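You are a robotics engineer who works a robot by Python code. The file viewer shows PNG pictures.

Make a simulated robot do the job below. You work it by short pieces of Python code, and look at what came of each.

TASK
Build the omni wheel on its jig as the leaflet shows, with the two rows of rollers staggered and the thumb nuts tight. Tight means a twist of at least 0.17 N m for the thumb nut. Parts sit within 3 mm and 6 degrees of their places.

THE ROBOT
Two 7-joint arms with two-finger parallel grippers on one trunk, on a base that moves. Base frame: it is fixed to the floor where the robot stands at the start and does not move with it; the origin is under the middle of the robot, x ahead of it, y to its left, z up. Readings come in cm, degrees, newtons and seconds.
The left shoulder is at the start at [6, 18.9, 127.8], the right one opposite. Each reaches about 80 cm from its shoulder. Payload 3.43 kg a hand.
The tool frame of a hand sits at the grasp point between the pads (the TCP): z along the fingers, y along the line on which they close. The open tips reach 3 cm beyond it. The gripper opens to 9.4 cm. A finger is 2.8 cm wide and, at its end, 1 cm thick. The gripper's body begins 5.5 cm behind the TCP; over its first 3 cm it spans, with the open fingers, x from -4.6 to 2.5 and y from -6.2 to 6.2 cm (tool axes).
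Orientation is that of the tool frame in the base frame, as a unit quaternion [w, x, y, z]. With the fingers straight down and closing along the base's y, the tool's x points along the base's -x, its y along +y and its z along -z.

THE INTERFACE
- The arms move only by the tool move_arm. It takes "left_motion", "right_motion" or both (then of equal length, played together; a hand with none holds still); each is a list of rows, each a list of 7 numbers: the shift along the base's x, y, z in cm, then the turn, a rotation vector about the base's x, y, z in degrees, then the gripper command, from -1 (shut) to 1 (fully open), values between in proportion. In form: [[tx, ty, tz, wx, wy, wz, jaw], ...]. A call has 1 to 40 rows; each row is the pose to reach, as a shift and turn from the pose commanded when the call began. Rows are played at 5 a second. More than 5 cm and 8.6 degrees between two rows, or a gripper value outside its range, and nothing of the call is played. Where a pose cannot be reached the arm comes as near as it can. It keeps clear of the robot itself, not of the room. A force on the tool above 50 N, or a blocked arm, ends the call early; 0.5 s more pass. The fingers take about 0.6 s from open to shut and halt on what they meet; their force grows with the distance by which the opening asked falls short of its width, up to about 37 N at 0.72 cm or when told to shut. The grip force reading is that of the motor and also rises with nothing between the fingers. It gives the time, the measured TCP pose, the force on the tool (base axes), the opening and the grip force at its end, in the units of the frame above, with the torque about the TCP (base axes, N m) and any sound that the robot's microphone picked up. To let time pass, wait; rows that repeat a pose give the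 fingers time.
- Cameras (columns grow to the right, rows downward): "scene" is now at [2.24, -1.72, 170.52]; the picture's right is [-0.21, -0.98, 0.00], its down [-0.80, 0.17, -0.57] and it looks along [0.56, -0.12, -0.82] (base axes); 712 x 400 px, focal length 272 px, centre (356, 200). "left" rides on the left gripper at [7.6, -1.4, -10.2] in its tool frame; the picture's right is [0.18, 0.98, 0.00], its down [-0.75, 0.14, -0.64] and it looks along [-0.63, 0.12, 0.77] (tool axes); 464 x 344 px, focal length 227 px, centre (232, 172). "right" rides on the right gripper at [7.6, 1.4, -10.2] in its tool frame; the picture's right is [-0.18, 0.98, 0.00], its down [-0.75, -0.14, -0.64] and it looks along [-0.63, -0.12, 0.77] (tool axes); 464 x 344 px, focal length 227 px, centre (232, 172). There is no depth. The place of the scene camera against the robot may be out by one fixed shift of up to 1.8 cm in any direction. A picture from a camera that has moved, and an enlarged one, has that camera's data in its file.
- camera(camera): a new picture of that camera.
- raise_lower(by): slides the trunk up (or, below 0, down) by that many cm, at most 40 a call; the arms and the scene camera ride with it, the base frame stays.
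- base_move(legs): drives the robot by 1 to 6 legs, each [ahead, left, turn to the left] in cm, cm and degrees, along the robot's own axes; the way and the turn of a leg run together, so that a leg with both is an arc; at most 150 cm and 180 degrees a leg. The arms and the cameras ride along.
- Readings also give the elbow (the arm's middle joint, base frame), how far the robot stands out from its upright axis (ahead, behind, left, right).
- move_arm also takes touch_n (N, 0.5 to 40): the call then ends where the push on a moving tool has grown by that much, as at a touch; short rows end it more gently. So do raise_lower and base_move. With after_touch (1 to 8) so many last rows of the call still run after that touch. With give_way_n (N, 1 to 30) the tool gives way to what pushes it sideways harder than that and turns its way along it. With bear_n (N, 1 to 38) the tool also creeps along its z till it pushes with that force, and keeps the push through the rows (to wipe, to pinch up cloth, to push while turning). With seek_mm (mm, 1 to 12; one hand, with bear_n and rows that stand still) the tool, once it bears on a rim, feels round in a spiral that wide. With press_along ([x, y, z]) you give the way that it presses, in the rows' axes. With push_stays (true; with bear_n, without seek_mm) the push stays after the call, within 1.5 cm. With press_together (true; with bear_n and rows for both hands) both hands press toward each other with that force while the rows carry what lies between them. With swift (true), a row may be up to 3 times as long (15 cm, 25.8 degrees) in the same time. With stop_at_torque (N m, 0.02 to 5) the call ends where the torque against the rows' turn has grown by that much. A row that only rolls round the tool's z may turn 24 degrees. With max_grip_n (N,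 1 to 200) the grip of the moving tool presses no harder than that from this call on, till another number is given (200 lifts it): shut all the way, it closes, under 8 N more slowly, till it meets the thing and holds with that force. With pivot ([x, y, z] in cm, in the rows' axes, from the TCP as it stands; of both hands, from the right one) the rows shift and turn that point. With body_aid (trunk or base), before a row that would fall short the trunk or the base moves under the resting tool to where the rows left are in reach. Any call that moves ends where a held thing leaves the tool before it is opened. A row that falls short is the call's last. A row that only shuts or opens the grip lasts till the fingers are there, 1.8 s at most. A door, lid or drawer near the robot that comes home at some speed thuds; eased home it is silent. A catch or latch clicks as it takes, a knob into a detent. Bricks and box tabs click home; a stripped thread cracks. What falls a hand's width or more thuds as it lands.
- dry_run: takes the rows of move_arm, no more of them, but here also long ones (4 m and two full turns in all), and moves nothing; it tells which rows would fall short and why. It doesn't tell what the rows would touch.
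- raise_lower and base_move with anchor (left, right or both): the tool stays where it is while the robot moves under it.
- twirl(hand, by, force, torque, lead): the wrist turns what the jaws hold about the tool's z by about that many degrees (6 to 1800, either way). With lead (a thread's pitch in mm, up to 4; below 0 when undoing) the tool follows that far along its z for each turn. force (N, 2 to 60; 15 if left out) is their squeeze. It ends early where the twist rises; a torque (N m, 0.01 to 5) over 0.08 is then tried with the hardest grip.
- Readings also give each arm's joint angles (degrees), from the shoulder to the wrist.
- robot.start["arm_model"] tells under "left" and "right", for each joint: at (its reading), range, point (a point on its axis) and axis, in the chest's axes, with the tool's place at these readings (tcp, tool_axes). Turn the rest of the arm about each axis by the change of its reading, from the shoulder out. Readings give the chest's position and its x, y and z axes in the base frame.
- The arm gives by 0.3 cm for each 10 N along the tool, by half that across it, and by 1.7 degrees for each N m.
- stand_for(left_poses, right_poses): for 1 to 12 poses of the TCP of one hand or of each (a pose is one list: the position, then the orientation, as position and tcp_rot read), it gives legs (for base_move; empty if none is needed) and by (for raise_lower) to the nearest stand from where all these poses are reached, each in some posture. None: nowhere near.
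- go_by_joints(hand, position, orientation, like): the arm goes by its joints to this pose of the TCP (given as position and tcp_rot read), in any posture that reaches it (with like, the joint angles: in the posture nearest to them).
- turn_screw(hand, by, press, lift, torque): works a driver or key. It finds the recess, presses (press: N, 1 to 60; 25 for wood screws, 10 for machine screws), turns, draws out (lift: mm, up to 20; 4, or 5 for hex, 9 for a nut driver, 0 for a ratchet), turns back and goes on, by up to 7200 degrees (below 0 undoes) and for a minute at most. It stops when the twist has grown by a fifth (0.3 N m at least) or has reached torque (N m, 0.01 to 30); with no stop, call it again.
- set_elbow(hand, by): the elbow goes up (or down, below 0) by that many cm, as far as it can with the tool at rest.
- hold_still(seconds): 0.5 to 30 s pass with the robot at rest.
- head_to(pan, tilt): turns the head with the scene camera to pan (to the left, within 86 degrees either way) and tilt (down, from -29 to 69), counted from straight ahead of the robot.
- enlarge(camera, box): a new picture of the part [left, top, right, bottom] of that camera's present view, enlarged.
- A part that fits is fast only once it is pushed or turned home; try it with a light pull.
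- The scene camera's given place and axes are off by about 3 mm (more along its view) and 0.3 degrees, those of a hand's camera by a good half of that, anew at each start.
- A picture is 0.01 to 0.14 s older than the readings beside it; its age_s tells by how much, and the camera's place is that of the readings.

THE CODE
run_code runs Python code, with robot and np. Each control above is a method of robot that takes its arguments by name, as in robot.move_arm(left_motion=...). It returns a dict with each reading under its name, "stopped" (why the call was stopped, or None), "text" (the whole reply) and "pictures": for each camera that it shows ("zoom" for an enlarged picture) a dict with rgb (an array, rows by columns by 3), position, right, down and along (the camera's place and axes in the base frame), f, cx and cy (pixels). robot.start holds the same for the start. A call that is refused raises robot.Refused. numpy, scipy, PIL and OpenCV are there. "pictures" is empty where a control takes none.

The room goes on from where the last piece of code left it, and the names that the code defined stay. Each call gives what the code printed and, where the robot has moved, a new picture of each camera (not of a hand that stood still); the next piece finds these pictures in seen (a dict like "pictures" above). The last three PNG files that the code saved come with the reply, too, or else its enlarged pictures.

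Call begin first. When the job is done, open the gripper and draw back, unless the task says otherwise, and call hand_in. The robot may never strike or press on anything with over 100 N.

Request:
begin()

```text
The code runs in /workdir/runs/start0.
time: 0.0
left_position: [38.93, 13.81, 117.75]
left_tcp_rot: [-0.002, 0.0, 1.0, 0.0]
left_contact_force: [0.3, -0.5, 0.4]
left_moment: [-0.01, 0.03, 0.0]
left_finger_gap: 9.39
left_grasp_force: 0.1
left_joint angles: [-8.7, 14.4, 7.5, 117.6, 0.0, 40.4, 8.7]
left_elbow: [19.14, 16.89, 156.72]
right_position: [31.56, -15.08, 112.18]
right_tcp_rot: [0.0, 0.0, 1.0, 0.0]
right_contact_force: [-0.6, 0.0, -0.4]
right_moment: [0.01, 0.01, -0.02]
right_finger_gap: 9.4
right_grasp_force: 0.0
right_joint angles: [-8.5, -0.8, 31.5, 123.4, 0.0, 25.9, 8.5]
right_elbow: [16.78, -16.88, 155.45]
trunk travel left (down, up): [-85.0, 14.0]
robot x, y, heading: [0.1, -0.03, -0.1]
stands out: [43.8, 23.0, 26.3, 26.3]
chest position: [0.2, -0.01, 127.81]
chest axes: [[1.0, 0.0, -0.0011], [0.0, 1.0, 0.0], [0.0011, 0.0, 1.0]]
head pan, tilt: [-12.0, 55.0]
at 0 s; pictures: scene, right, left
```

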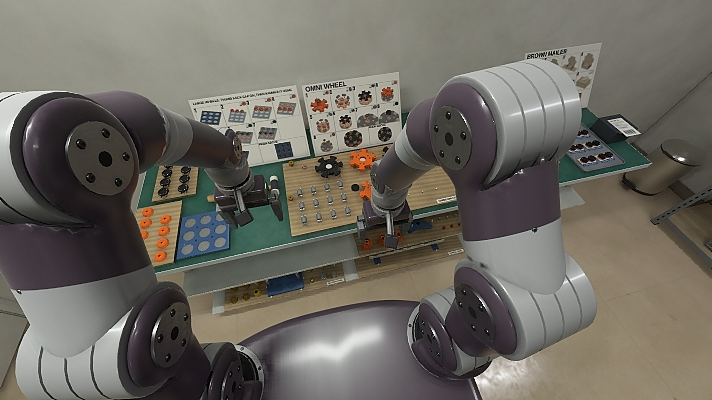

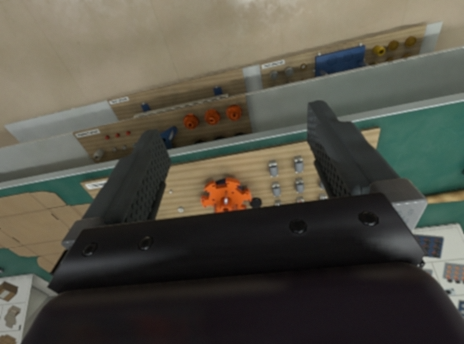

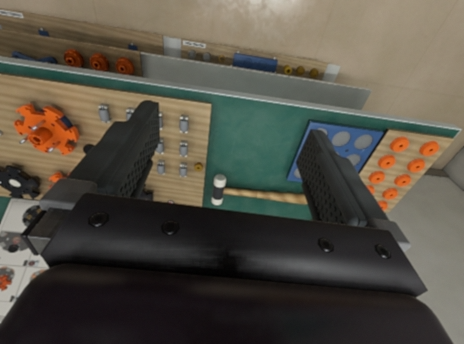

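```python
r=robot.enlarge(camera="scene", box=[295,65,415,160])
print(r['text'])
r=robot.enlarge(camera="scene", box=[275,135,465,250])
print(robot.start.keys())
print(robot.start['arm_model'])
```

```text
4.21 times; it has an f, cx and cy of its own
dict_keys(['stopped', 'text', 'time', 'left_position', 'left_tcp_rot', 'left_contact_force', 'left_moment', 'left_finger_gap', 'left_grasp_force', 'left_joint angles', 'left_elbow', 'right_position', 'right_tcp_rot', 'right_contact_force', 'right_moment', 'right_finger_gap', 'right_grasp_force', 'right_joint angles', 'right_elbow', 'trunk travel left (down, up)', 'robot x, y, heading', 'stands out', 'chest position', 'chest axes', 'head pan, tilt', 'pictures', 'arm_model'])
{'left': {'at': [-8.71, 14.42, 7.52, 117.64, 0.0, 40.43, 8.7], 'range': [[-129.0, 129.0], [-18.0, 155.0], [-26.0, 95.0], [2.0, 147.0], [-164.0, 164.0], [-115.0, 55.0], [-172.0, 172.0]], 'point': [[5.88, 18.89, -9.95], [5.86, 18.89, 0.05], [9.76, 18.29, 15.43], [18.79, 16.91, 28.87], [26.95, 15.66, 24.53], [38.75, 13.85, 10.55], [38.76, 13.85, 3.55]], 'axis': [[-0.0011, 0.0, 1.0], [0.1514, 0.9885, 0.0001], [0.1514, 0.9885, 0.0001], [0.1514, 0.9885, 0.0001], [-0.6418, 0.0982, 0.7606], [0.1514, 0.9885, 0.0001], [-0.001, 0.0, 1.0]], 'slides': [False, False, False, False, False, False, False], 'tcp': [38.77, 13.85, -9.95], 'tool_axes': [[-1.0, 0.0001, -0.001], [0.0001, 1.0, 0.0], [0.001, 0.0, -1.0]]}, 'right': {'at': [-8.52, -0.8, 31.51, 123.43, -0.02, 25.87, 8.54], 'range': [[-129.0, 129.0], [-18.0, 155.0], [-26.0, 95.0], [2.0, 147.0], [-164.0, 164.0], [-115.0, 55.0], [-172.0, 172.0]], 'point': [[5.88, -18.88, -9.95], [5.86, -18.88, 0.05], [5.63, -18.91, 15.92], [16.58, -17.27, 27.81], [23.41, -16.24, 21.55], [31.36, -15.06, 5.0], [31.37, -15.06, -2.0]], 'axis':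 [[0.0011, 0.0, -1.0], [-0.1482, 0.989, -0.0002], [-0.1482, 0.989, -0.0002], [-0.1482, 0.989, -0.0002], [0.4324, 0.0646, -0.8993], [-0.1485, 0.9889, -0.0003], [0.001, -0.0002, -1.0]], 'slides': [False, False, False, False, False, False, False], 'tcp': [31.38, -15.06, -15.5], 'tool_axes': [[-1.0, 0.0, -0.001], [0.0, 1.0, -0.0002], [0.001, -0.0002, -1.0]]}}
at 0 s; pictures: 002_zoom.png, 003_zoom.png
```

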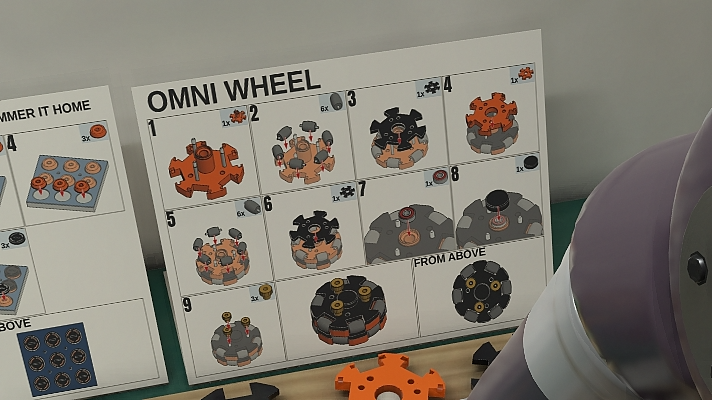

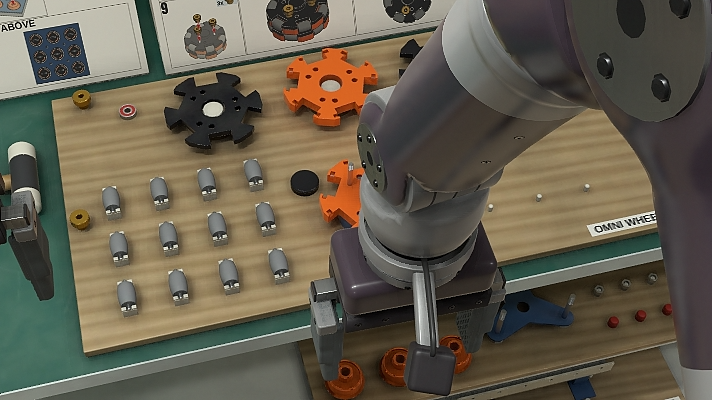

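```python
from PIL import Image
import cv2
def zoom(cam, box, name=None):
    r=robot.enlarge(camera=cam, box=[int(b) for b in box])
    p=r['pictures']['zoom']
    if name: Image.fromarray(p['rgb']).save(name)
    return p
zoom('scene',[315,80,365,118],'a.png')
zoom('scene',[345,72,395,112],'b.png')
zoom('scene',[318,105,398,160],'c.png')
```

```text
at 0 s; pictures: a.png, b.png, c.png
```

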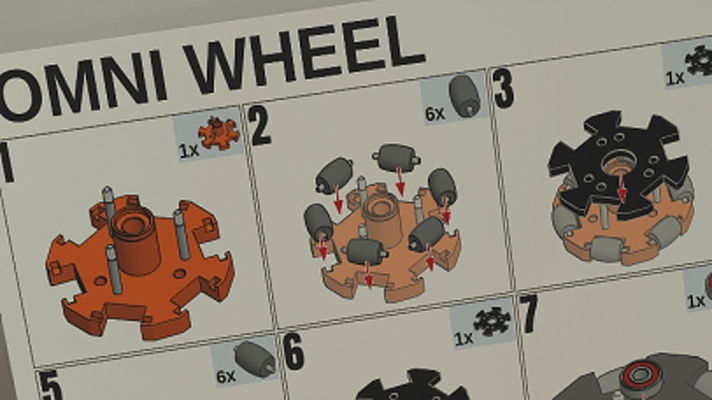

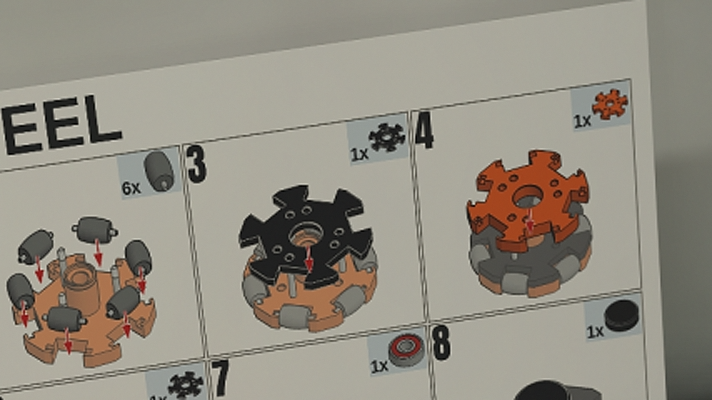

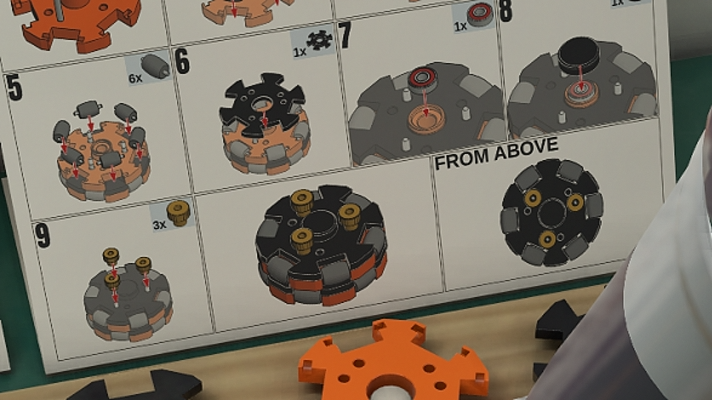

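```python
from scipy.spatial.transform import Rotation as Rot
import time
S={'last':robot.start}
def q2R(q): return Rot.from_quat([q[1],q[2],q[3],q[0]])
def R2q(R):
    q=R.as_quat(); return [float(q[3]),float(q[0]),float(q[1]),float(q[2])]
def upd(r):
    if 'left_position' in r: S['last']=r
    return r
def pos(h): return np.array(S['last'][h+'_position'],float)
def rot(h): return q2R(S['last'][h+'_tcp_rot'])
def show(h,r=None):
    r=r or S['last']
    R=q2R(r[h+'_tcp_rot']).as_matrix()
    print(h,'t',r['time'],'pos',r[h+'_position'],'yaw %.1f'%yaw_of(R),'z',np.round(R[:,2],3),'F',r[h+'_contact_force'],'M',r[h+'_moment'],'gap',r[h+'_finger_gap'],'gf',r[h+'_grasp_force'],'stop',r['stopped'])
def yaw_of(R): return np.degrees(np.arctan2(-R[0,1],R[1,1]))
RD=q2R([0,0,1,0])
def down(yaw=0): return Rot.from_euler('z',yaw,degrees=True)*RD
JAW={'left':1.0,'right':1.0}
def rows_to(h,p,R=None,jaw=None,step=4.0,astep=7.5,n=None):
    d=np.array(p,float)-pos(h)
    w=np.zeros(3) if R is None else (R*rot(h).inv()).as_rotvec(degrees=True)
    if jaw is None: jaw=JAW[h]
    if n is None: n=int(max(1,np.ceil(np.linalg.norm(d)/step),np.ceil(np.linalg.norm(w)/astep)))
    return [[*map(float,d*k/n),*map(float,w*k/n),float(jaw)] for k in range(1,n+1)]
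def goto(h,p,R=None,jaw=None,step=4.0,astep=7.5,v=True,**kw):
    rows=rows_to(h,p,R,jaw,step,astep)
    if jaw is not None: JAW[h]=jaw
    r=upd(robot.move_arm(**{h+'_motion':rows},**kw))
    if v: show(h)
    return r
print(robot.dry_run(right_motion=rows_to('right',[28,-45,115]))['text'])
print(robot.dry_run(left_motion=rows_to('left',[32,42,118]))['text'])
r=goto('right',[28,-45,115]); print(r['text'])
r=goto('left',[32,42,118])
```

```text
every row is in reach
every row is in reach
right t 2.9 pos [27.93, -44.89, 115.1] yaw -0.0 z [ 0.  0. -1.] F [0.1, 0.6, 0.0] M [0.0, -0.02, 0.03] gap 9.4 gf 0.1 stop None
time: 2.9
left_position: [39.11, 13.68, 117.68]
left_tcp_rot: [-0.002, 0.0, 1.0, 0.001]
left_contact_force: [0.3, 0.6, 0.4]
left_moment: [-0.02, 0.01, -0.01]
left_finger_gap: 9.39
left_grasp_force: 0.0
left_joint angles: [-8.7, 14.5, 7.5, 117.5, 0.0, 40.6, 8.7]
left_elbow: [19.14, 16.89, 156.72]
right_position: [27.93, -44.89, 115.1]
right_tcp_rot: [0.0, 0.0, 1.0, 0.0]
right_contact_force: [0.1, 0.6, 0.0]
right_moment: [0.0, -0.02, 0.03]
right_finger_gap: 9.4
right_grasp_force: 0.1
right_joint angles: [50.0, 9.2, 24.6, 107.5, -0.1, 38.7, -49.9]
right_elbow: [15.37, -29.82, 154.87]
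right joints allow a turn about the tool's z of: [220.0, -120.0]
trunk travel left (down, up): [-85.0, 14.0]
robot x, y, heading: [0.1, -0.03, -0.1]
stands out: [43.8, 23.0, 26.3, 51.1]
chest position: [0.18, -0.05, 127.86]
chest axes: [[1.0, 0.0, -0.001], [0.0, 1.0, 0.0007], [0.001, -0.0007, 1.0]]
head pan, tilt: [-12.0, 55.0]
left t 5.5 pos [31.86, 42.24, 118.03] yaw -0.0 z [-0.004  0.    -1.   ] F [-0.5, 0.4, -0.6] M [-0.02, -0.02, 0.01] gap 9.39 gf 0.0 stop None
at 6 s; pictures: scene, right, left
```

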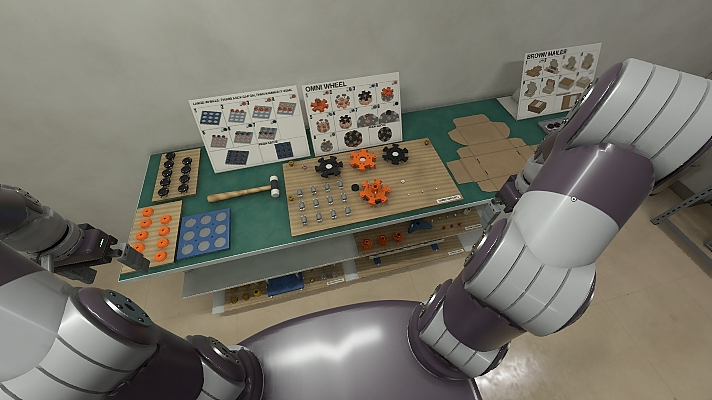

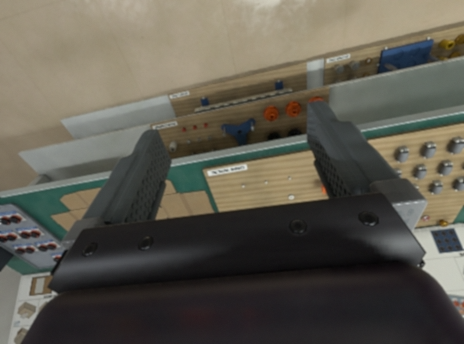

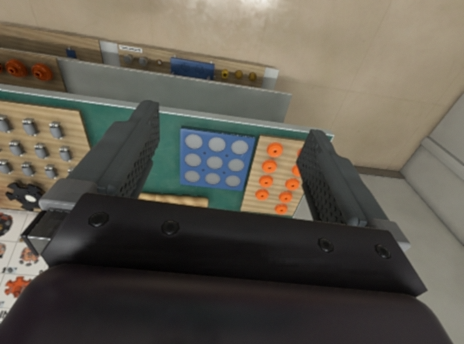

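```python
z1=zoom('scene',[275,130,470,245],'a.png')
z2=zoom('scene',[340,140,440,215],'b.png')
z3=zoom('right',[190,130,330,240],'c.png')
def ray(p,u,v):
    d=np.array(p['along'])+np.array(p['right'])*(u-p['cx'])/p['f']+np.array(p['down'])*(v-p['cy'])/p['f']
    return np.array(p['position'],float), d/np.linalg.norm(d)
def onz(p,u,v,z):
    o,d=ray(p,u,v); return o+d*(z-o[2])/d[2]
def proj(p,X):
    d=np.array(X,float)-np.array(p['position'])
    a=d@np.array(p['along'])
    return np.stack([p['cx']+p['f']*(d@np.array(p['right']))/a, p['cy']+p['f']*(d@np.array(p['down']))/a],-1)
def tri(obs):
    A=np.zeros((3,3));b=np.zeros(3)
    for p,u,v in obs:
        o,d=ray(p,u,v);M=np.eye(3)-np.outer(d,d);A+=M;b+=M@o
    X=np.linalg.solve(A,b)
    return X,[np.round(proj(p,X)-[u,v],1) for p,u,v in obs]
print({k:v for k,v in z1.items() if k!='rgb'})
print({k:v for k,v in seen['right'].items() if k!='rgb'})
```

```text
{'position': array([  2.19,  -1.7 , 170.52]), 'right': array([-2.078e-01, -9.782e-01,  2.000e-04]), 'down': array([-0.8022,  0.1703, -0.5723]), 'along': array([ 0.5598, -0.1191, -0.82  ]), 'f': 944.5, 'cx': 298.6, 'cy': 243.5, 'age_s': 0.08}
{'position': array([ 20.29, -43.43, 125.35]), 'right': array([ 1.848e-01,  9.828e-01, -7.000e-04]), 'down': array([ 0.7554, -0.1416,  0.6398]), 'along': array([ 0.6287, -0.1187, -0.7686]), 'f': 226.9, 'cx': 232.0, 'cy': 172.0, 'age_s': 0.065}
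at 6 s; pictures: a.png, b.png, c.png
```

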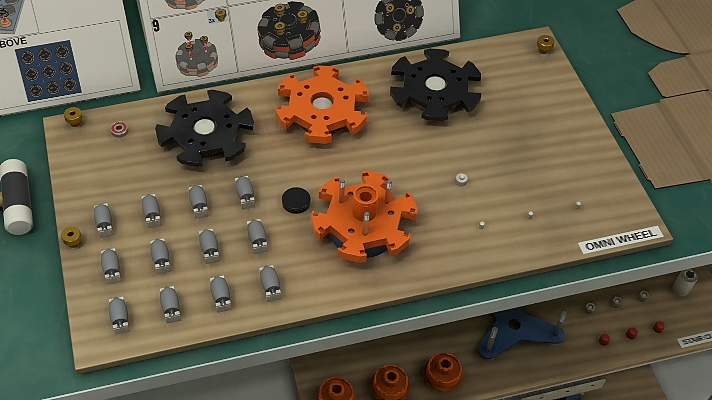

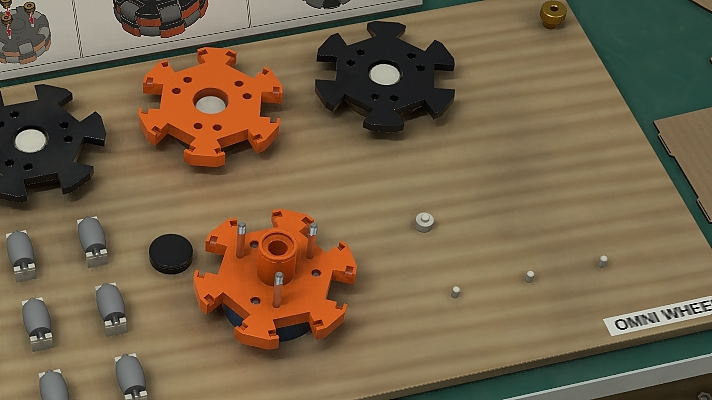

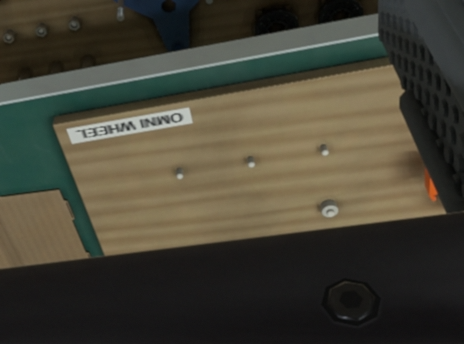

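```python
for a,b in [((455,290),(324,149)),((529,274),(251,160)),((602,259),(180,173)),((425,218),(330,210))]:
    print(tri([(z2,*a),(z3,*b)]))
print(tri([(z1,672,238),(z3,55,122)]))
```

```text
(array([ 61.22115763, -36.05829623,  81.23359164]), [array([-0.4,  2.3]), array([-0.4,  2.2])])
(array([ 61.54519223, -42.12897056,  81.07477034]), [array([-0.7,  3. ]), array([-0.6,  2.8])])
(array([ 61.85436988, -48.21971555,  81.04442407]), [array([-0.6,  2. ]), array([-0.5,  1.9])])
(array([ 68.1448144 , -35.79810719,  81.66600532]), [array([-0.5,  1.9]), array([-0.5,  1.8])])
(array([ 55.31761346, -57.61710296,  80.07643045]), [array([-0.6,  2.2]), array([-0.8,  3.3])])
at 6 s; pictures: none, as the robot has not moved
```

```python
pts={'hub':(365,218,83),'cap':(296,198,81),'blk1':(204,127,82),'org':(322,102,82),'blk2':(436,83,82),'nut1':(73,115,81),'nut2':(70,235,81),'nut3':(546,43,81),'brg':(119,128,80.5),
'r00':(103,216,81.5),'r03':(245,189,81.5),'r20':(119,312,81.5),'r23':(270,280,81.5),'c1':(75,368,80),'c2':(43,118,80),'c3':(549,27,80),'c4':(672,238,80),'edge':(150,383,78.5),'edge2':(700,255,78.5)}
P={k:onz(z1,*v) for k,v in pts.items()}
for k,v in P.items(): print(k,np.round(v,1))
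q=R2q(down(0))
print(robot.stand_for(right_poses=[[*P[k][:2],82,*q] for k in ['hub','cap','blk1','org','blk2','nut3','r00','r20','r23']]+[[*P['hub'][:2],100,*q]]))
print(robot.stand_for(right_poses=[[*P[k][:2],82,*q] for k in ['hub','cap','blk1','org','blk2','nut3','nut1','nut2','brg','r20']]+[[*P['hub'][:2],100,*q]]))
```

```text
hub [ 63.9 -22.6  83. ]
cap [ 69.9 -15.8  81. ]
blk1 [82.5 -6.7 82. ]
org [ 83.5 -22.1  82. ]
blk2 [ 83.7 -37.3  82. ]
nut1 [88.9  9.3 81. ]
nut2 [70.  11.1 81. ]
nut3 [ 88.8 -54.4  81. ]
brg [85.9  3.8 80.5]
r00 [71.6  7.  81.5]
r03 [ 72.1 -10.   81.5]
r20 [58.1  6.5 81.5]
r23 [ 58.8 -10.5  81.5]
c1 [53.1 11.9 80. ]
c2 [90.1 13.3 80. ]
c3 [ 92.7 -56.6  80. ]
c4 [ 55.7 -57.9  80. ]
edge [50.4  4.4 78.5]
edge2 [ 53.6 -61.   78.5]
{'stopped': None, 'text': 'legs: [[22.5, -22.5, 0.0], [0.0, 0.0, 60.0]]\nby: -20.0', 'legs': [[22.5, -22.5, 0.0], [0.0, 0.0, 60.0]], 'by': -20.0, 'pictures': {}}
{'stopped': None, 'text': 'legs: None\nby: None', 'legs': None, 'by': None, 'pictures': {}}
at 6 s; pictures: scene
```

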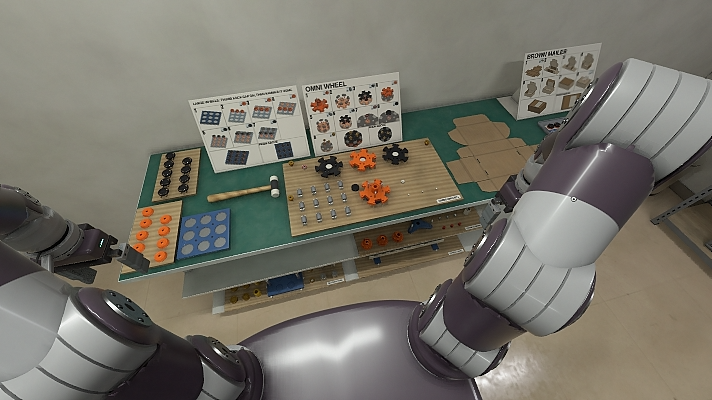

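```python
print(robot.dry_run(right_motion=rows_to('right',[6,-55,115],down(-90)))['text'])
print(robot.dry_run(left_motion=rows_to('left',[6,55,115],down(90)))['text'])
r=goto('right',[6,-55,115],down(-90))
r=goto('left',[6,55,115],down(90)); print(r['text'])
```

```text
every row is in reach
every row is in reach
right t 8.5 pos [6.0, -54.99, 114.92] yaw -89.8 z [-0.003 -0.    -1.   ] F [0.9, 0.0, 0.1] M [0.02, 0.04, -0.01] gap 9.4 gf 0.0 stop None
left t 11.6 pos [5.75, 55.08, 114.88] yaw 90.2 z [ 0.001 -0.001 -1.   ] F [-0.1, 0.3, 0.2] M [-0.04, -0.01, 0.0] gap 9.39 gf 0.0 stop None
time: 11.6
left_position: [5.75, 55.08, 114.88]
left_tcp_rot: [0.0, 0.709, -0.706, 0.001]
left_contact_force: [-0.1, 0.3, 0.2]
left_moment: [-0.04, -0.01, 0.0]
left_finger_gap: 9.39
left_grasp_force: 0.0
left_joint angles: [90.1, 19.9, 11.2, 110.2, 0.0, 38.7, 0.1]
left_elbow: [6.16, 35.43, 154.59]
right_position: [5.81, -55.01, 114.88]
right_tcp_rot: [0.0, 0.707, 0.707, -0.001]
right_contact_force: [-0.1, 0.6, 0.1]
right_moment: [0.02, 0.02, 0.01]
right_finger_gap: 9.4
right_grasp_force: 0.1
right_joint angles: [90.1, 13.4, 23.8, 102.6, -0.1, 40.3, -0.1]
right_elbow: [6.18, -35.01, 153.9]
left joints allow a turn about the tool's z of: [170.0, -170.0]
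trunk travel left (down, up): [-85.0, 14.0]
robot x, y, heading: [0.1, -0.03, -0.1]
stands out: [23.0, 23.0, 59.7, 59.6]
chest position: [-0.16, 0.06, 127.72]
chest axes: [[1.0, -0.0001, 0.0008], [0.0001, 1.0, -0.0003], [-0.0008, 0.0003, 1.0]]
head pan, tilt: [-12.0, 55.0]
at 12 s; pictures: scene, right, left
```

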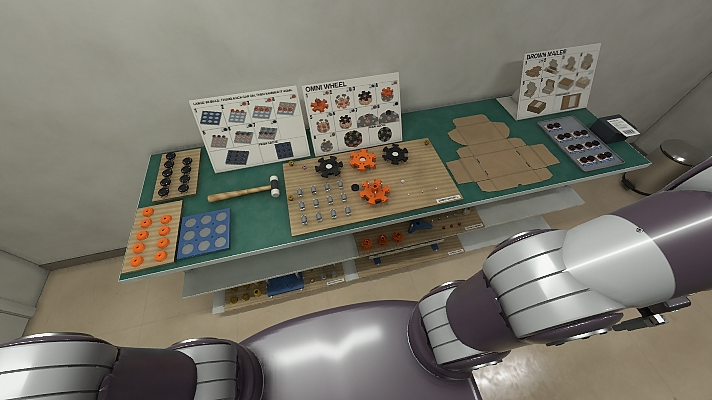

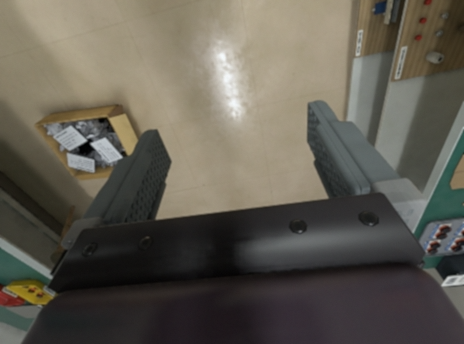

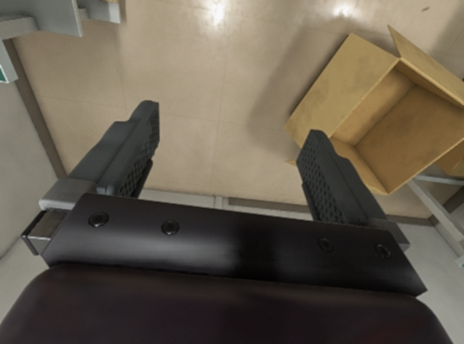

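```python
sc=seen['scene']
for uv in [(212,313),(182,297),(119,280),(650,167),(585,204)]:
    print(uv,[ (z,np.round(onz(sc,*uv,z)[:2],1).tolist()) for z in (78.5,55,45,25,15)])
rc=seen['right']
for uv in [(352,30),(398,60),(408,110),(430,190)]:
    print(uv,[ (z,np.round(onz(rc,*uv,z)[:2],1).tolist()) for z in (78.5,55,45,25,15)])
r=upd(robot.base_move(legs=[[10,-22,0]]));print(r['robot x, y, heading'],r['stopped'])
r=upd(robot.base_move(legs=[[13,0,0]]));print(r['text'])
```

```text
(212, 313) [(78.5, [31.3, 39.2]), (55, [38.8, 49.7]), (45, [42.0, 54.1]), (25, [48.4, 63.0]), (15, [51.6, 67.5])]
(182, 297) [(78.5, [38.6, 49.4]), (55, [48.0, 62.4]), (45, [51.9, 68.0]), (25, [59.9, 79.1]), (15, [63.9, 84.6])]
(119, 280) [(78.5, [49.1, 71.4]), (55, [61.1, 90.0]), (45, [66.3, 98.0]), (25, [76.5, 113.9]), (15, [81.6, 121.8])]
(650, 167) [(78.5, [55.1, -148.9]), (55, [68.7, -186.5]), (45, [74.5, -202.5]), (25, [86.1, -234.5]), (15, [91.9, -250.5])]
(585, 204) [(78.5, [43.5, -106.4]), (55, [54.1, -133.1]), (45, [58.6, -144.5]), (25, [67.7, -167.2]), (15, [72.2, -178.6])]
(352, 30) [(78.5, [26.7, -57.7]), (55, [36.5, -62.9]), (45, [40.7, -65.1]), (25, [49.1, -69.5]), (15, [53.3, -71.7])]
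(398, 60) [(78.5, [36.0, -64.4]), (55, [50.5, -73.0]), (45, [56.7, -76.6]), (25, [69.1, -83.9]), (15, [75.3, -87.5])]
(408, 110) [(78.5, [40.9, -75.6]), (55, [57.9, -89.7]), (45, [65.2, -95.8]), (25, [79.7, -107.8]), (15, [86.9, -113.9])]
(430, 190) [(78.5, [54.6, -102.9]), (55, [78.5, -130.9]), (45, [88.7, -142.8]), (25, [109.0, -166.6]), (15, [119.2, -178.5])]
[9.71, -21.83, -0.1] None
time: 15.8
left_position: [29.34, 33.06, 115.03]
left_tcp_rot: [0.002, -0.706, 0.708, 0.001]
left_contact_force: [0.7, 0.9, 1.0]
left_moment: [-0.04, 0.05, -0.02]
left_finger_gap: 9.39
left_grasp_force: 0.1
left_joint angles: [90.2, 19.6, 11.4, 110.6, 0.1, 38.2, -0.2]
left_elbow: [29.33, 13.6, 154.73]
right_position: [28.74, -76.91, 114.75]
right_tcp_rot: [0.001, 0.709, 0.705, 0.0]
right_contact_force: [0.2, -0.5, -0.2]
right_moment: [0.0, 0.02, 0.02]
right_finger_gap: 9.4
right_grasp_force: 0.0
right_joint angles: [90.0, 13.4, 23.8, 102.6, -0.1, 40.3, 0.0]
right_elbow: [28.7, -56.7, 154.01]
trunk travel left (down, up): [-85.0, 14.0]
robot x, y, heading: [22.78, -21.95, -0.3]
stands out: [25.1, 25.2, 59.6, 59.6]
chest position: [23.18, -21.93, 127.79]
chest axes: [[1.0, -0.0048, 0.0003], [0.0048, 1.0, 0.0], [-0.0003, 0.0, 1.0]]
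head pan, tilt: [-12.0, 55.0]
at 16 s; pictures: scene, right, left
```

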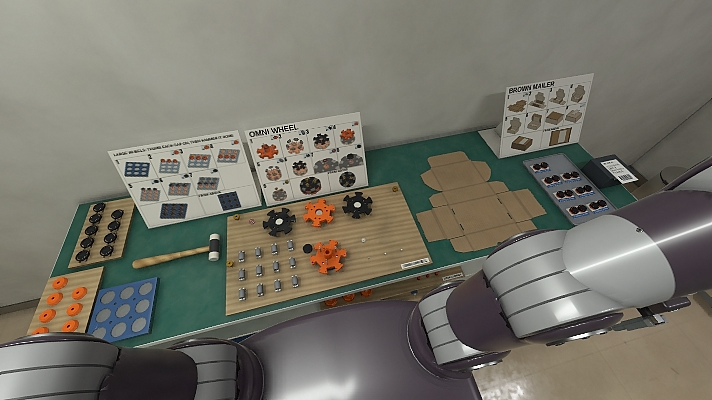

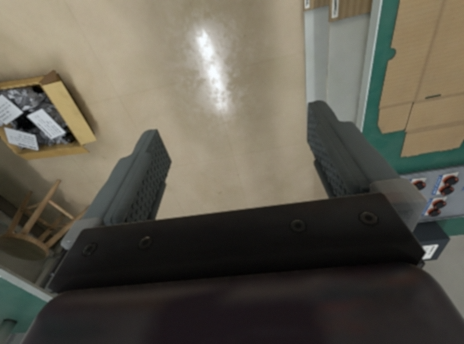

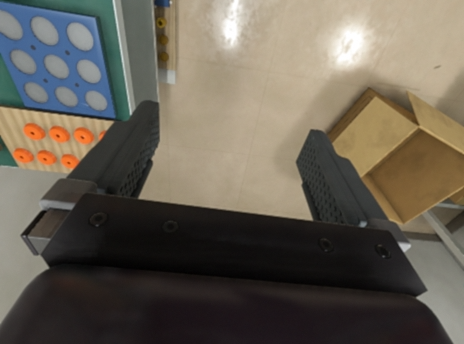

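```python
upd(robot.head_to(pan=0,tilt=45))
r=upd(robot.raise_lower(by=-38));print(r['text'])
sc=robot.camera(camera='scene')['pictures']['scene']
def zoomat(cam,X,half,name=None,p=None):
    p=p or robot.camera(camera=cam)['pictures'][cam]
    u,v=proj(p,X); H,W=p['rgb'].shape[:2]
    hv=half*H/W
    u=min(max(u,half),W-half); v=min(max(v,hv),H-hv)
    return zoom(cam,[round(u-half),round(v-hv),round(u+half),round(v+hv)],name)
A1=zoomat('scene',P['hub'],59,'a.png',sc)
A2=zoomat('scene',(P['org']+P['blk1'])/2,75,'b.png',sc)
A3=zoomat('scene',[65,-2,81],80,'c.png',sc)
```

```text
time: 22.2
left_position: [29.32, 33.18, 77.1]
left_tcp_rot: [0.002, -0.706, 0.708, 0.001]
left_contact_force: [-0.7, -0.5, -0.1]
left_moment: [0.0, 0.05, 0.01]
left_finger_gap: 9.39
left_grasp_force: 0.0
left_joint angles: [90.2, 19.3, 11.9, 110.2, 0.2, 38.3, -0.2]
left_elbow: [29.1, 13.74, 116.67]
right_position: [28.79, -76.95, 76.86]
right_tcp_rot: [0.001, 0.709, 0.705, 0.0]
right_contact_force: [0.1, -0.2, 0.1]
right_moment: [-0.02, 0.03, 0.01]
right_finger_gap: 9.4
right_grasp_force: 0.0
right_joint angles: [90.0, 13.3, 23.9, 102.6, -0.1, 40.2, 0.0]
right_elbow: [28.79, -56.86, 115.88]
trunk travel left (down, up): [-47.0, 52.0]
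robot x, y, heading: [22.77, -21.95, -0.3]
stands out: [25.1, 25.2, 59.6, 59.6]
chest position: [23.05, -21.92, 89.8]
chest axes: [[1.0, -0.0048, 0.0005], [0.0048, 1.0, 0.0], [-0.0005, 0.0, 1.0]]
head pan, tilt: [0.0, 45.0]
at 22 s; pictures: scene, right, left, a.png, b.png, c.png
```

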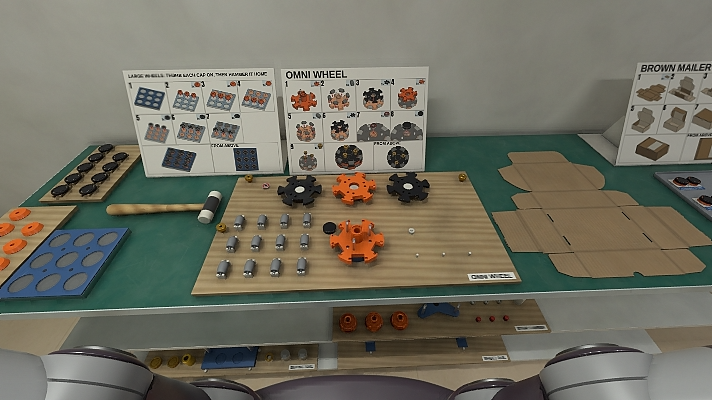

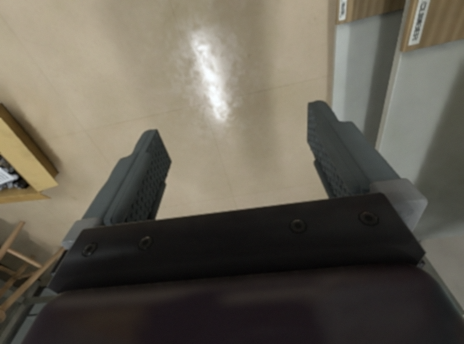

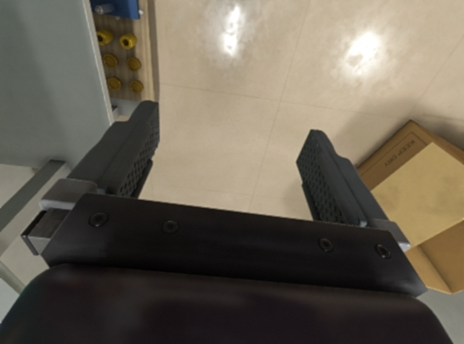

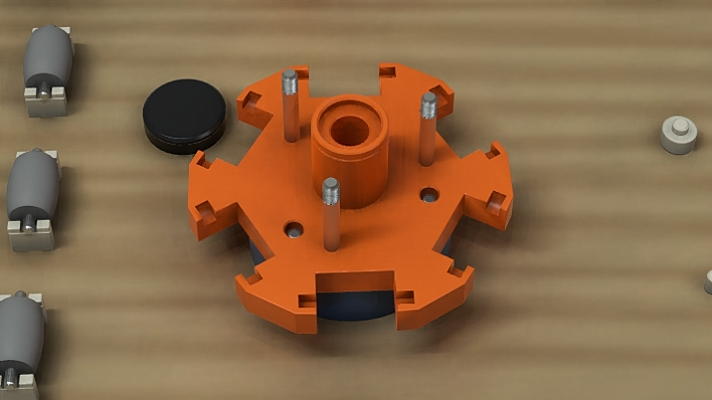

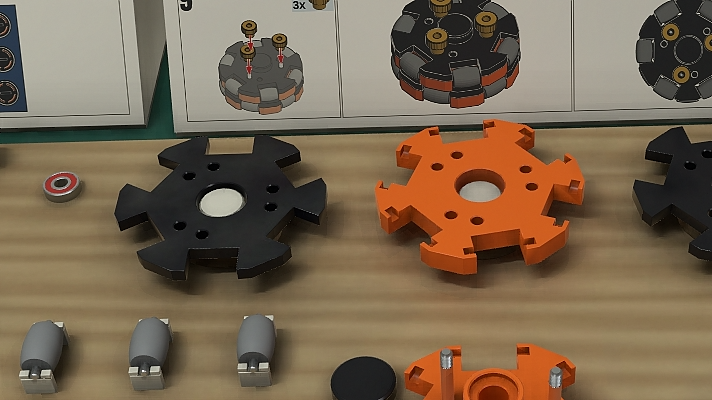

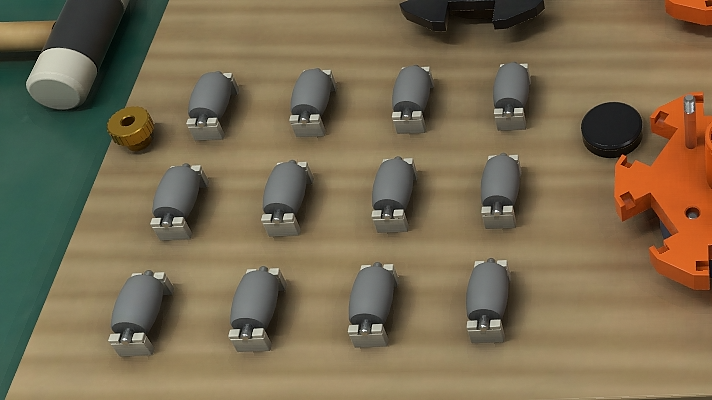

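```python
L1=zoom('scene',[282,78,360,146],'a.png')
L2=zoom('scene',[352,78,432,146],'b.png')
L3=zoom('scene',[284,136,428,176],'c.png')
A4=zoomat('scene',[85,-42,81],75,None,sc)
A5=zoomat('scene',[86,4,81],59,None,sc)
```

```text
at 22 s; pictures: a.png, b.png, c.png
```

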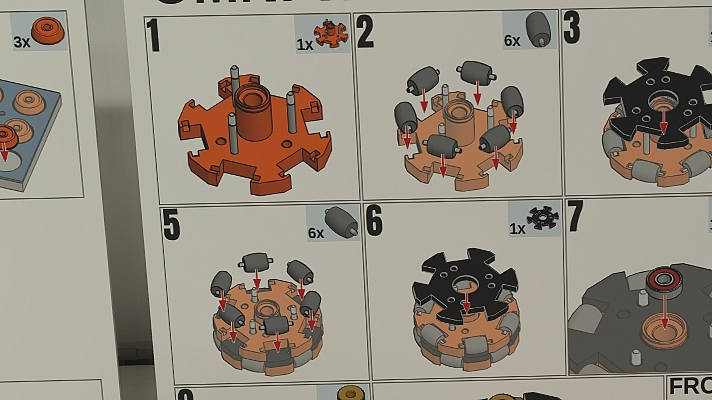

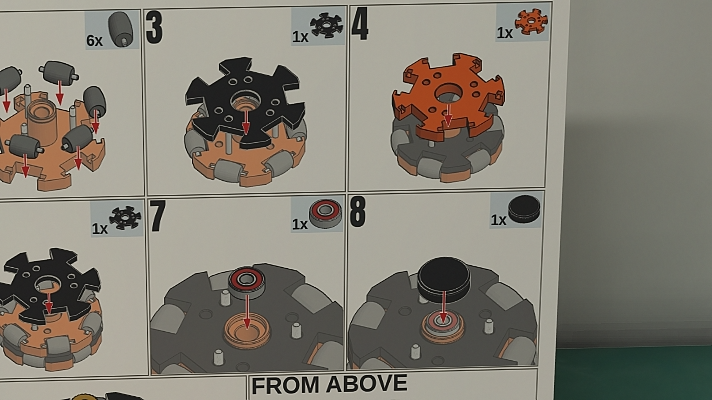

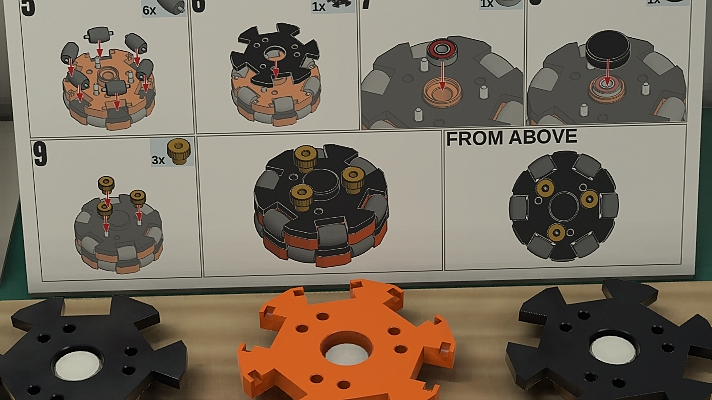

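```python
Image.fromarray(A4['rgb']).save('a.png');Image.fromarray(A5['rgb']).resize((1068,600),Image.LANCZOS).save('b.png')
L4=zoom('scene',[330,140,420,174]); Image.fromarray(L4['rgb']).resize((L4['rgb'].shape[1]*2,L4['rgb'].shape[0]*2),Image.LANCZOS).save('c.png')
```

```text
at 22 s; pictures: a.png, b.png, c.png
```

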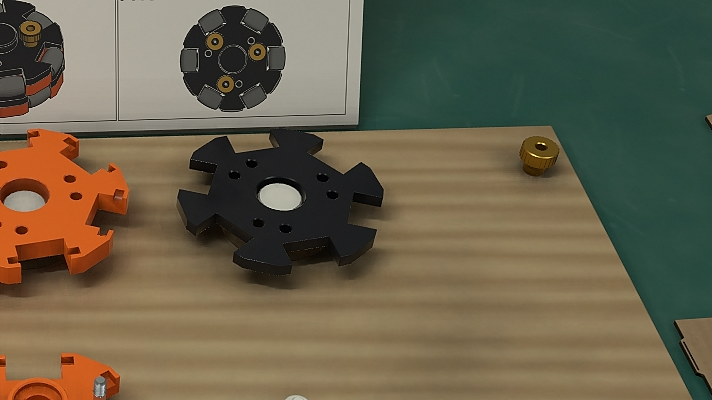

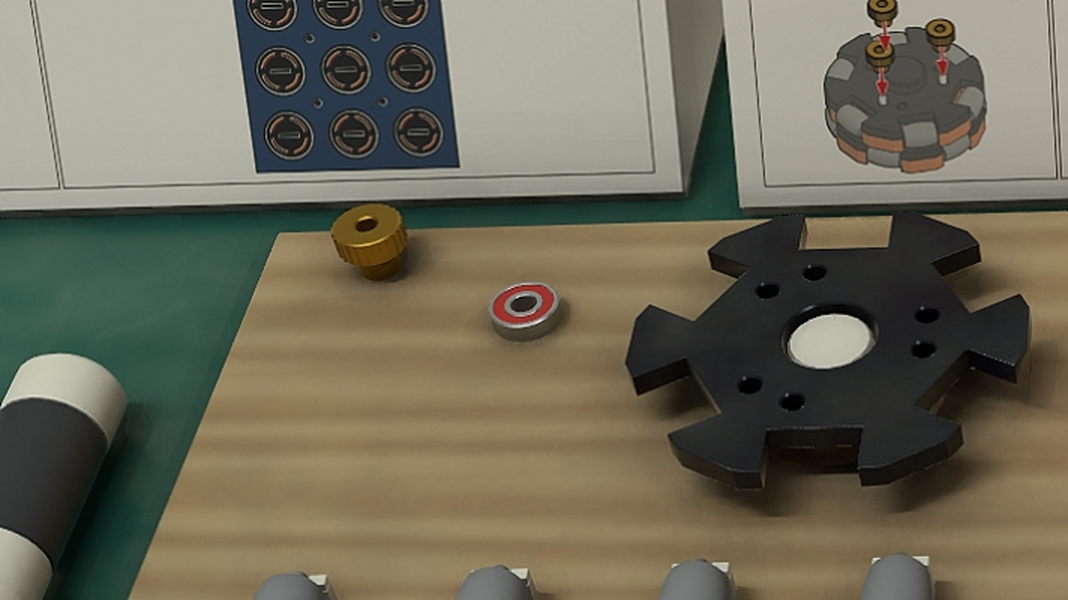

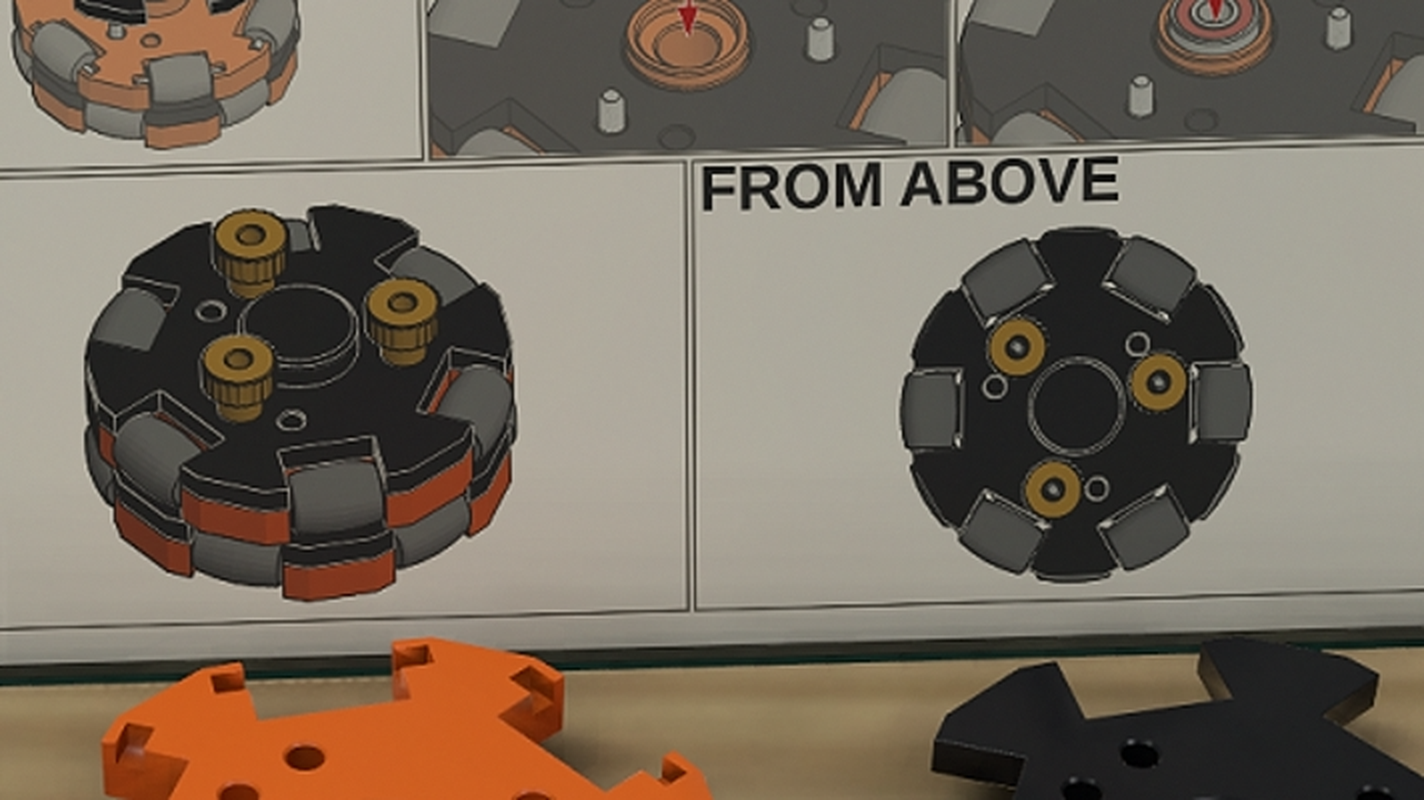

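```python
r=upd(robot.raise_lower(by=28))
print(pos('left'))
print(robot.dry_run(left_motion=rows_to('left',[52,22,105],down(45)))['text'])
goto('left',[52,22,105],down(45))
print(robot.dry_run(left_motion=rows_to('left',[62,-22.5,96],down(0)))['text'])
goto('left',[60,-5,101],down(0))
r=goto('left',[62,-22.5,96],down(0));print(r['text'])
```

```text
[ 29.15  33.17 105.05]
every row is in reach
left t 27.8 pos [52.21, 21.82, 104.91] yaw 44.9 z [-0.003  0.001 -1.   ] F [-0.2, 0.6, -0.2] M [-0.05, -0.04, -0.02] gap 9.39 gf 0.0 stop None
every row is in reach
left t 30.5 pos [59.96, -5.32, 100.87] yaw -0.0 z [ 0.  0. -1.] F [0.2, 0.8, 0.2] M [-0.01, 0.01, 0.01] gap 9.39 gf 0.0 stop None
left t 32.0 pos [62.29, -22.33, 96.07] yaw -0.1 z [-0.002  0.006 -1.   ] F [-0.1, 1.0, -0.2] M [-0.03, 0.03, 0.02] gap 9.39 gf 0.1 stop None
time: 32.0
left_position: [62.29, -22.33, 96.07]
left_tcp_rot: [-0.001, 0.001, 1.0, 0.003]
left_contact_force: [-0.1, 1.0, -0.2]
left_moment: [-0.03, 0.03, 0.02]
left_finger_gap: 9.39
left_grasp_force: 0.1
left_joint angles: [-29.8, 30.5, 19.3, 102.2, -0.2, 28.2, 30.2]
left_elbow: [48.8, -14.33, 138.97]
right_position: [28.75, -77.08, 104.71]
right_tcp_rot: [-0.001, 0.709, 0.705, 0.0]
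right_contact_force: [0.3, -0.9, 0.6]
right_moment: [0.0, -0.01, 0.01]
right_finger_gap: 9.4
right_grasp_force: 0.1
right_joint angles: [90.0, 13.3, 23.2, 103.2, -0.1, 40.3, 0.0]
right_elbow: [28.88, -56.65, 143.7]
left joints allow a turn about the tool's z of: [200.0, -140.0]
trunk travel left (down, up): [-75.0, 24.0]
robot x, y, heading: [22.77, -21.95, -0.3]
stands out: [44.6, 25.2, 27.6, 59.7]
chest position: [23.14, -22.12, 117.54]
chest axes: [[1.0, -0.0047, -0.0007], [0.0047, 1.0, 0.002], [0.0007, -0.002, 1.0]]
head pan, tilt: [0.0, 45.0]
at 32 s; pictures: scene, right, left
```

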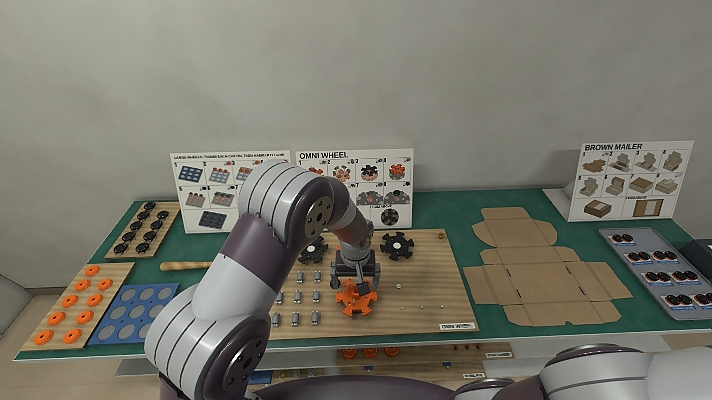

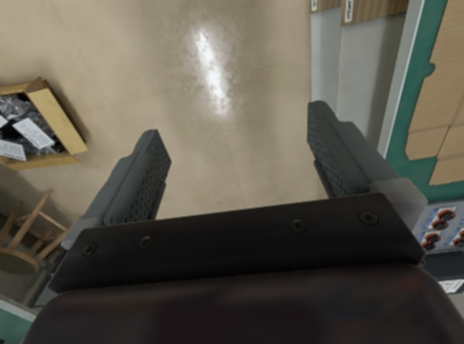

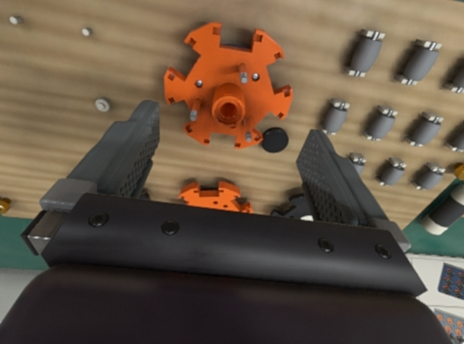

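```python
from PIL import ImageDraw
def mosaic(cam,box,k=5):
    # sharp k-times picture of box, from several enlargements
    base=robot.camera(camera=cam)['pictures'][cam]
    H,W=base['rgb'].shape[:2]
    l,t,r,b=[int(round(x)) for x in box]; l=max(l,0);t=max(t,0);r=min(r,W);b=min(b,H)
    tw=int(W/k); th=int(H/k)
    out=np.zeros(((b-t)*k,(r-l)*k,3),np.float32); wsum=np.zeros(out.shape[:2],np.float32)
    Pm=dict(base); Pm['f']=base['f']*k; Pm['cx']=(base['cx']-l)*k; Pm['cy']=(base['cy']-t)*k
    nx=max(1,int(np.ceil((r-l-3)/(tw-3)))); ny=max(1,int(np.ceil((b-t-3)/(th-3))))
    for x0 in np.linspace(l,max(l,r-tw),nx):
        for y0 in np.linspace(t,max(t,b-th),ny):
            x0i=int(min(round(x0),W-tw)); y0i=int(min(round(y0),H-th))
            z=zoom(cam,[x0i,y0i,x0i+tw,y0i+th])
            s=Pm['f']/z['f']
            M=np.array([[s,0,Pm['cx']-s*z['cx']+0.5*s-0.5],[0,s,Pm['cy']-s*z['cy']+0.5*s-0.5]])
            w=np.ones(z['rgb'].shape[:2],np.float32)
            im=cv2.warpAffine(z['rgb'].astype(np.float32),M,(out.shape[1],out.shape[0]),flags=cv2.INTER_LINEAR)
            w=cv2.warpAffine(w,M,(out.shape[1],out.shape[0]),flags=cv2.INTER_LINEAR)
            out+=im; wsum+=w
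    Pm['rgb']=np.clip(out/np.maximum(wsum,1e-3)[...,None],0,255).astype(np.uint8)
    if cam in('left','right'):
        Pm['tcp']=pos(cam).copy(); Pm['R']=rot(cam)
    Pm['cam']=cam
    return Pm
def look(cam,X,rad,k=5,name=None):
    base=robot.camera(camera=cam)['pictures'][cam]
    X=np.array(X,float)
    ring=np.array([X+rad*np.array([np.cos(a),np.sin(a),0]) for a in np.linspace(0,6.28,13)]+[X+[0,0,min(rad,2)],X-[0,0,min(rad,1)]])
    uv=proj(base,ring)
    m=mosaic(cam,[*uv.min(0),*uv.max(0)],k)
    if name: Image.fromarray(m['rgb']).save(name)
    return m
V=[]
t0=time.time()
V.append(look('left',[64,-22.5,83],7.5,6,'a.png'));print(time.time()-t0)
print({k:v for k,v in V[0].items() if k!='rgb'})
print(S['last']['time'],robot.camera(camera='left')['text'])
```

```text
7.805737733840942
{'position': array([ 54.67, -23.66, 106.26]), 'right': array([-0.1827,  0.9832,  0.0053]), 'down': array([0.7556, 0.1369, 0.6405]), 'along': array([ 0.629,  0.121, -0.768]), 'f': 1361.4, 'cx': 480.0, 'cy': 948.0, 'age_s': 0.077, 'tcp': array([ 62.29, -22.33,  96.07]), 'R': Rotation.from_matrix(array([[-0.999996  ,  0.00200598, -0.00199398],
                            [ 0.00199398,  0.99998   ,  0.00600193],
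                            [ 0.00200598,  0.00599793, -0.99998   ]])), 'cam': 'left'}
32.0 taken
at 32 s; pictures: a.png
```

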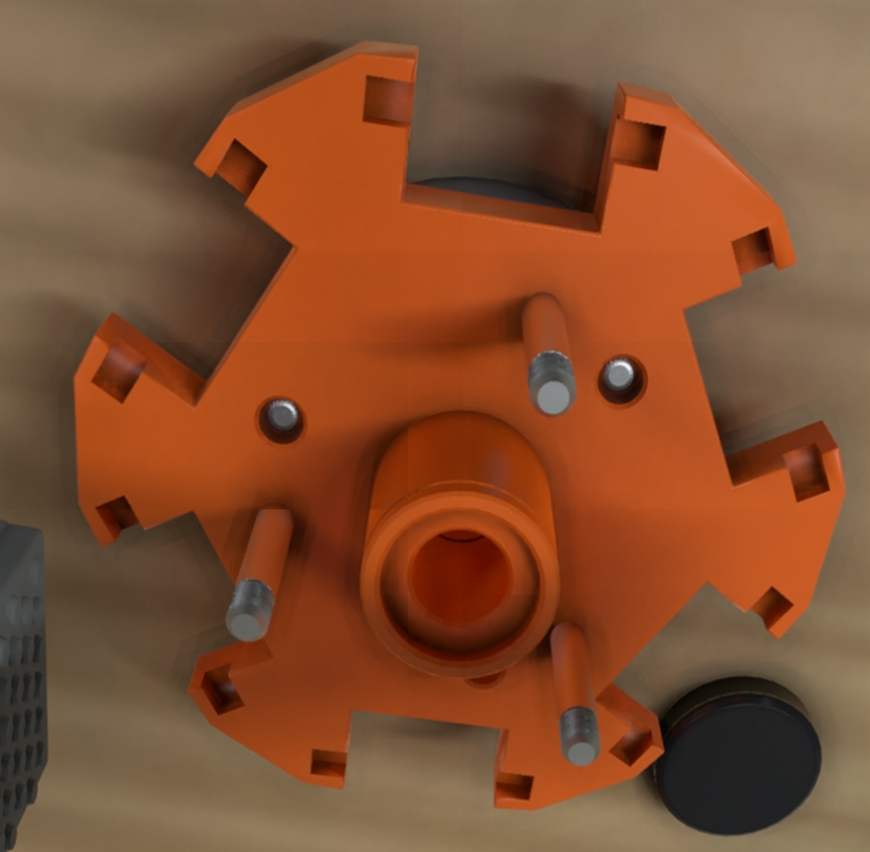

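```python
import datetime; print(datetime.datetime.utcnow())
H0=np.array([64,-22.5,0])
for yw,nm in [(90,'a.png'),(-90,'b.png'),(-180,'c.png')]:
    if yw==-90: goto('left',H0+[0,0,96],down(0),astep=8,v=False)
    off=Rot.from_euler('z',yw,degrees=True).apply([-1.5,0,0])
    goto('left',H0+off+[0,0,96],down(yw),astep=8)
    upd(robot.hold_still(seconds=0.5))
    V.append(look('left',[64,-22.5,83],7.5,6,nm))
    show('left')
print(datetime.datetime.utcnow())
```

```text
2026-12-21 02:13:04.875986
left t 34.7 pos [63.79, -23.93, 96.07] yaw 90.5 z [ 0.003  0.006 -1.   ] F [0.4, -0.7, 0.0] M [0.01, 0.04, -0.02] gap 9.39 gf 0.1 stop None
left t 35.2 pos [63.78, -23.92, 96.08] yaw 90.3 z [ 0.006  0.006 -1.   ] F [0.7, -0.1, -0.2] M [-0.02, 0.03, -0.01] gap 9.39 gf 0.1 stop None
left t 41.0 pos [64.02, -20.94, 95.84] yaw -90.2 z [-0.001 -0.001 -1.   ] F [0.0, -0.4, 0.4] M [0.02, 0.03, -0.05] gap 9.39 gf 0.0 stop None
left t 41.5 pos [64.02, -21.08, 95.94] yaw -90.0 z [ 0.  0. -1.] F [0.2, 1.1, 0.3] M [-0.04, -0.04, -0.02] gap 9.39 gf 0.0 stop None
left t 44.7 pos [65.46, -22.48, 95.88] yaw 179.9 z [-0.006  0.006 -1.   ] F [-0.9, -0.2, -0.8] M [-0.01, 0.01, 0.04] gap 9.39 gf 0.1 stop None
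left t 45.2 pos [65.42, -22.48, 95.92] yaw 179.9 z [-0.004  0.006 -1.   ] F [-0.1, -0.2, -0.5] M [0.0, -0.01, 0.01] gap 9.39 gf 0.1 stop None
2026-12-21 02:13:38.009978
at 45 s; pictures: scene, left, a.png, b.png, c.png
```

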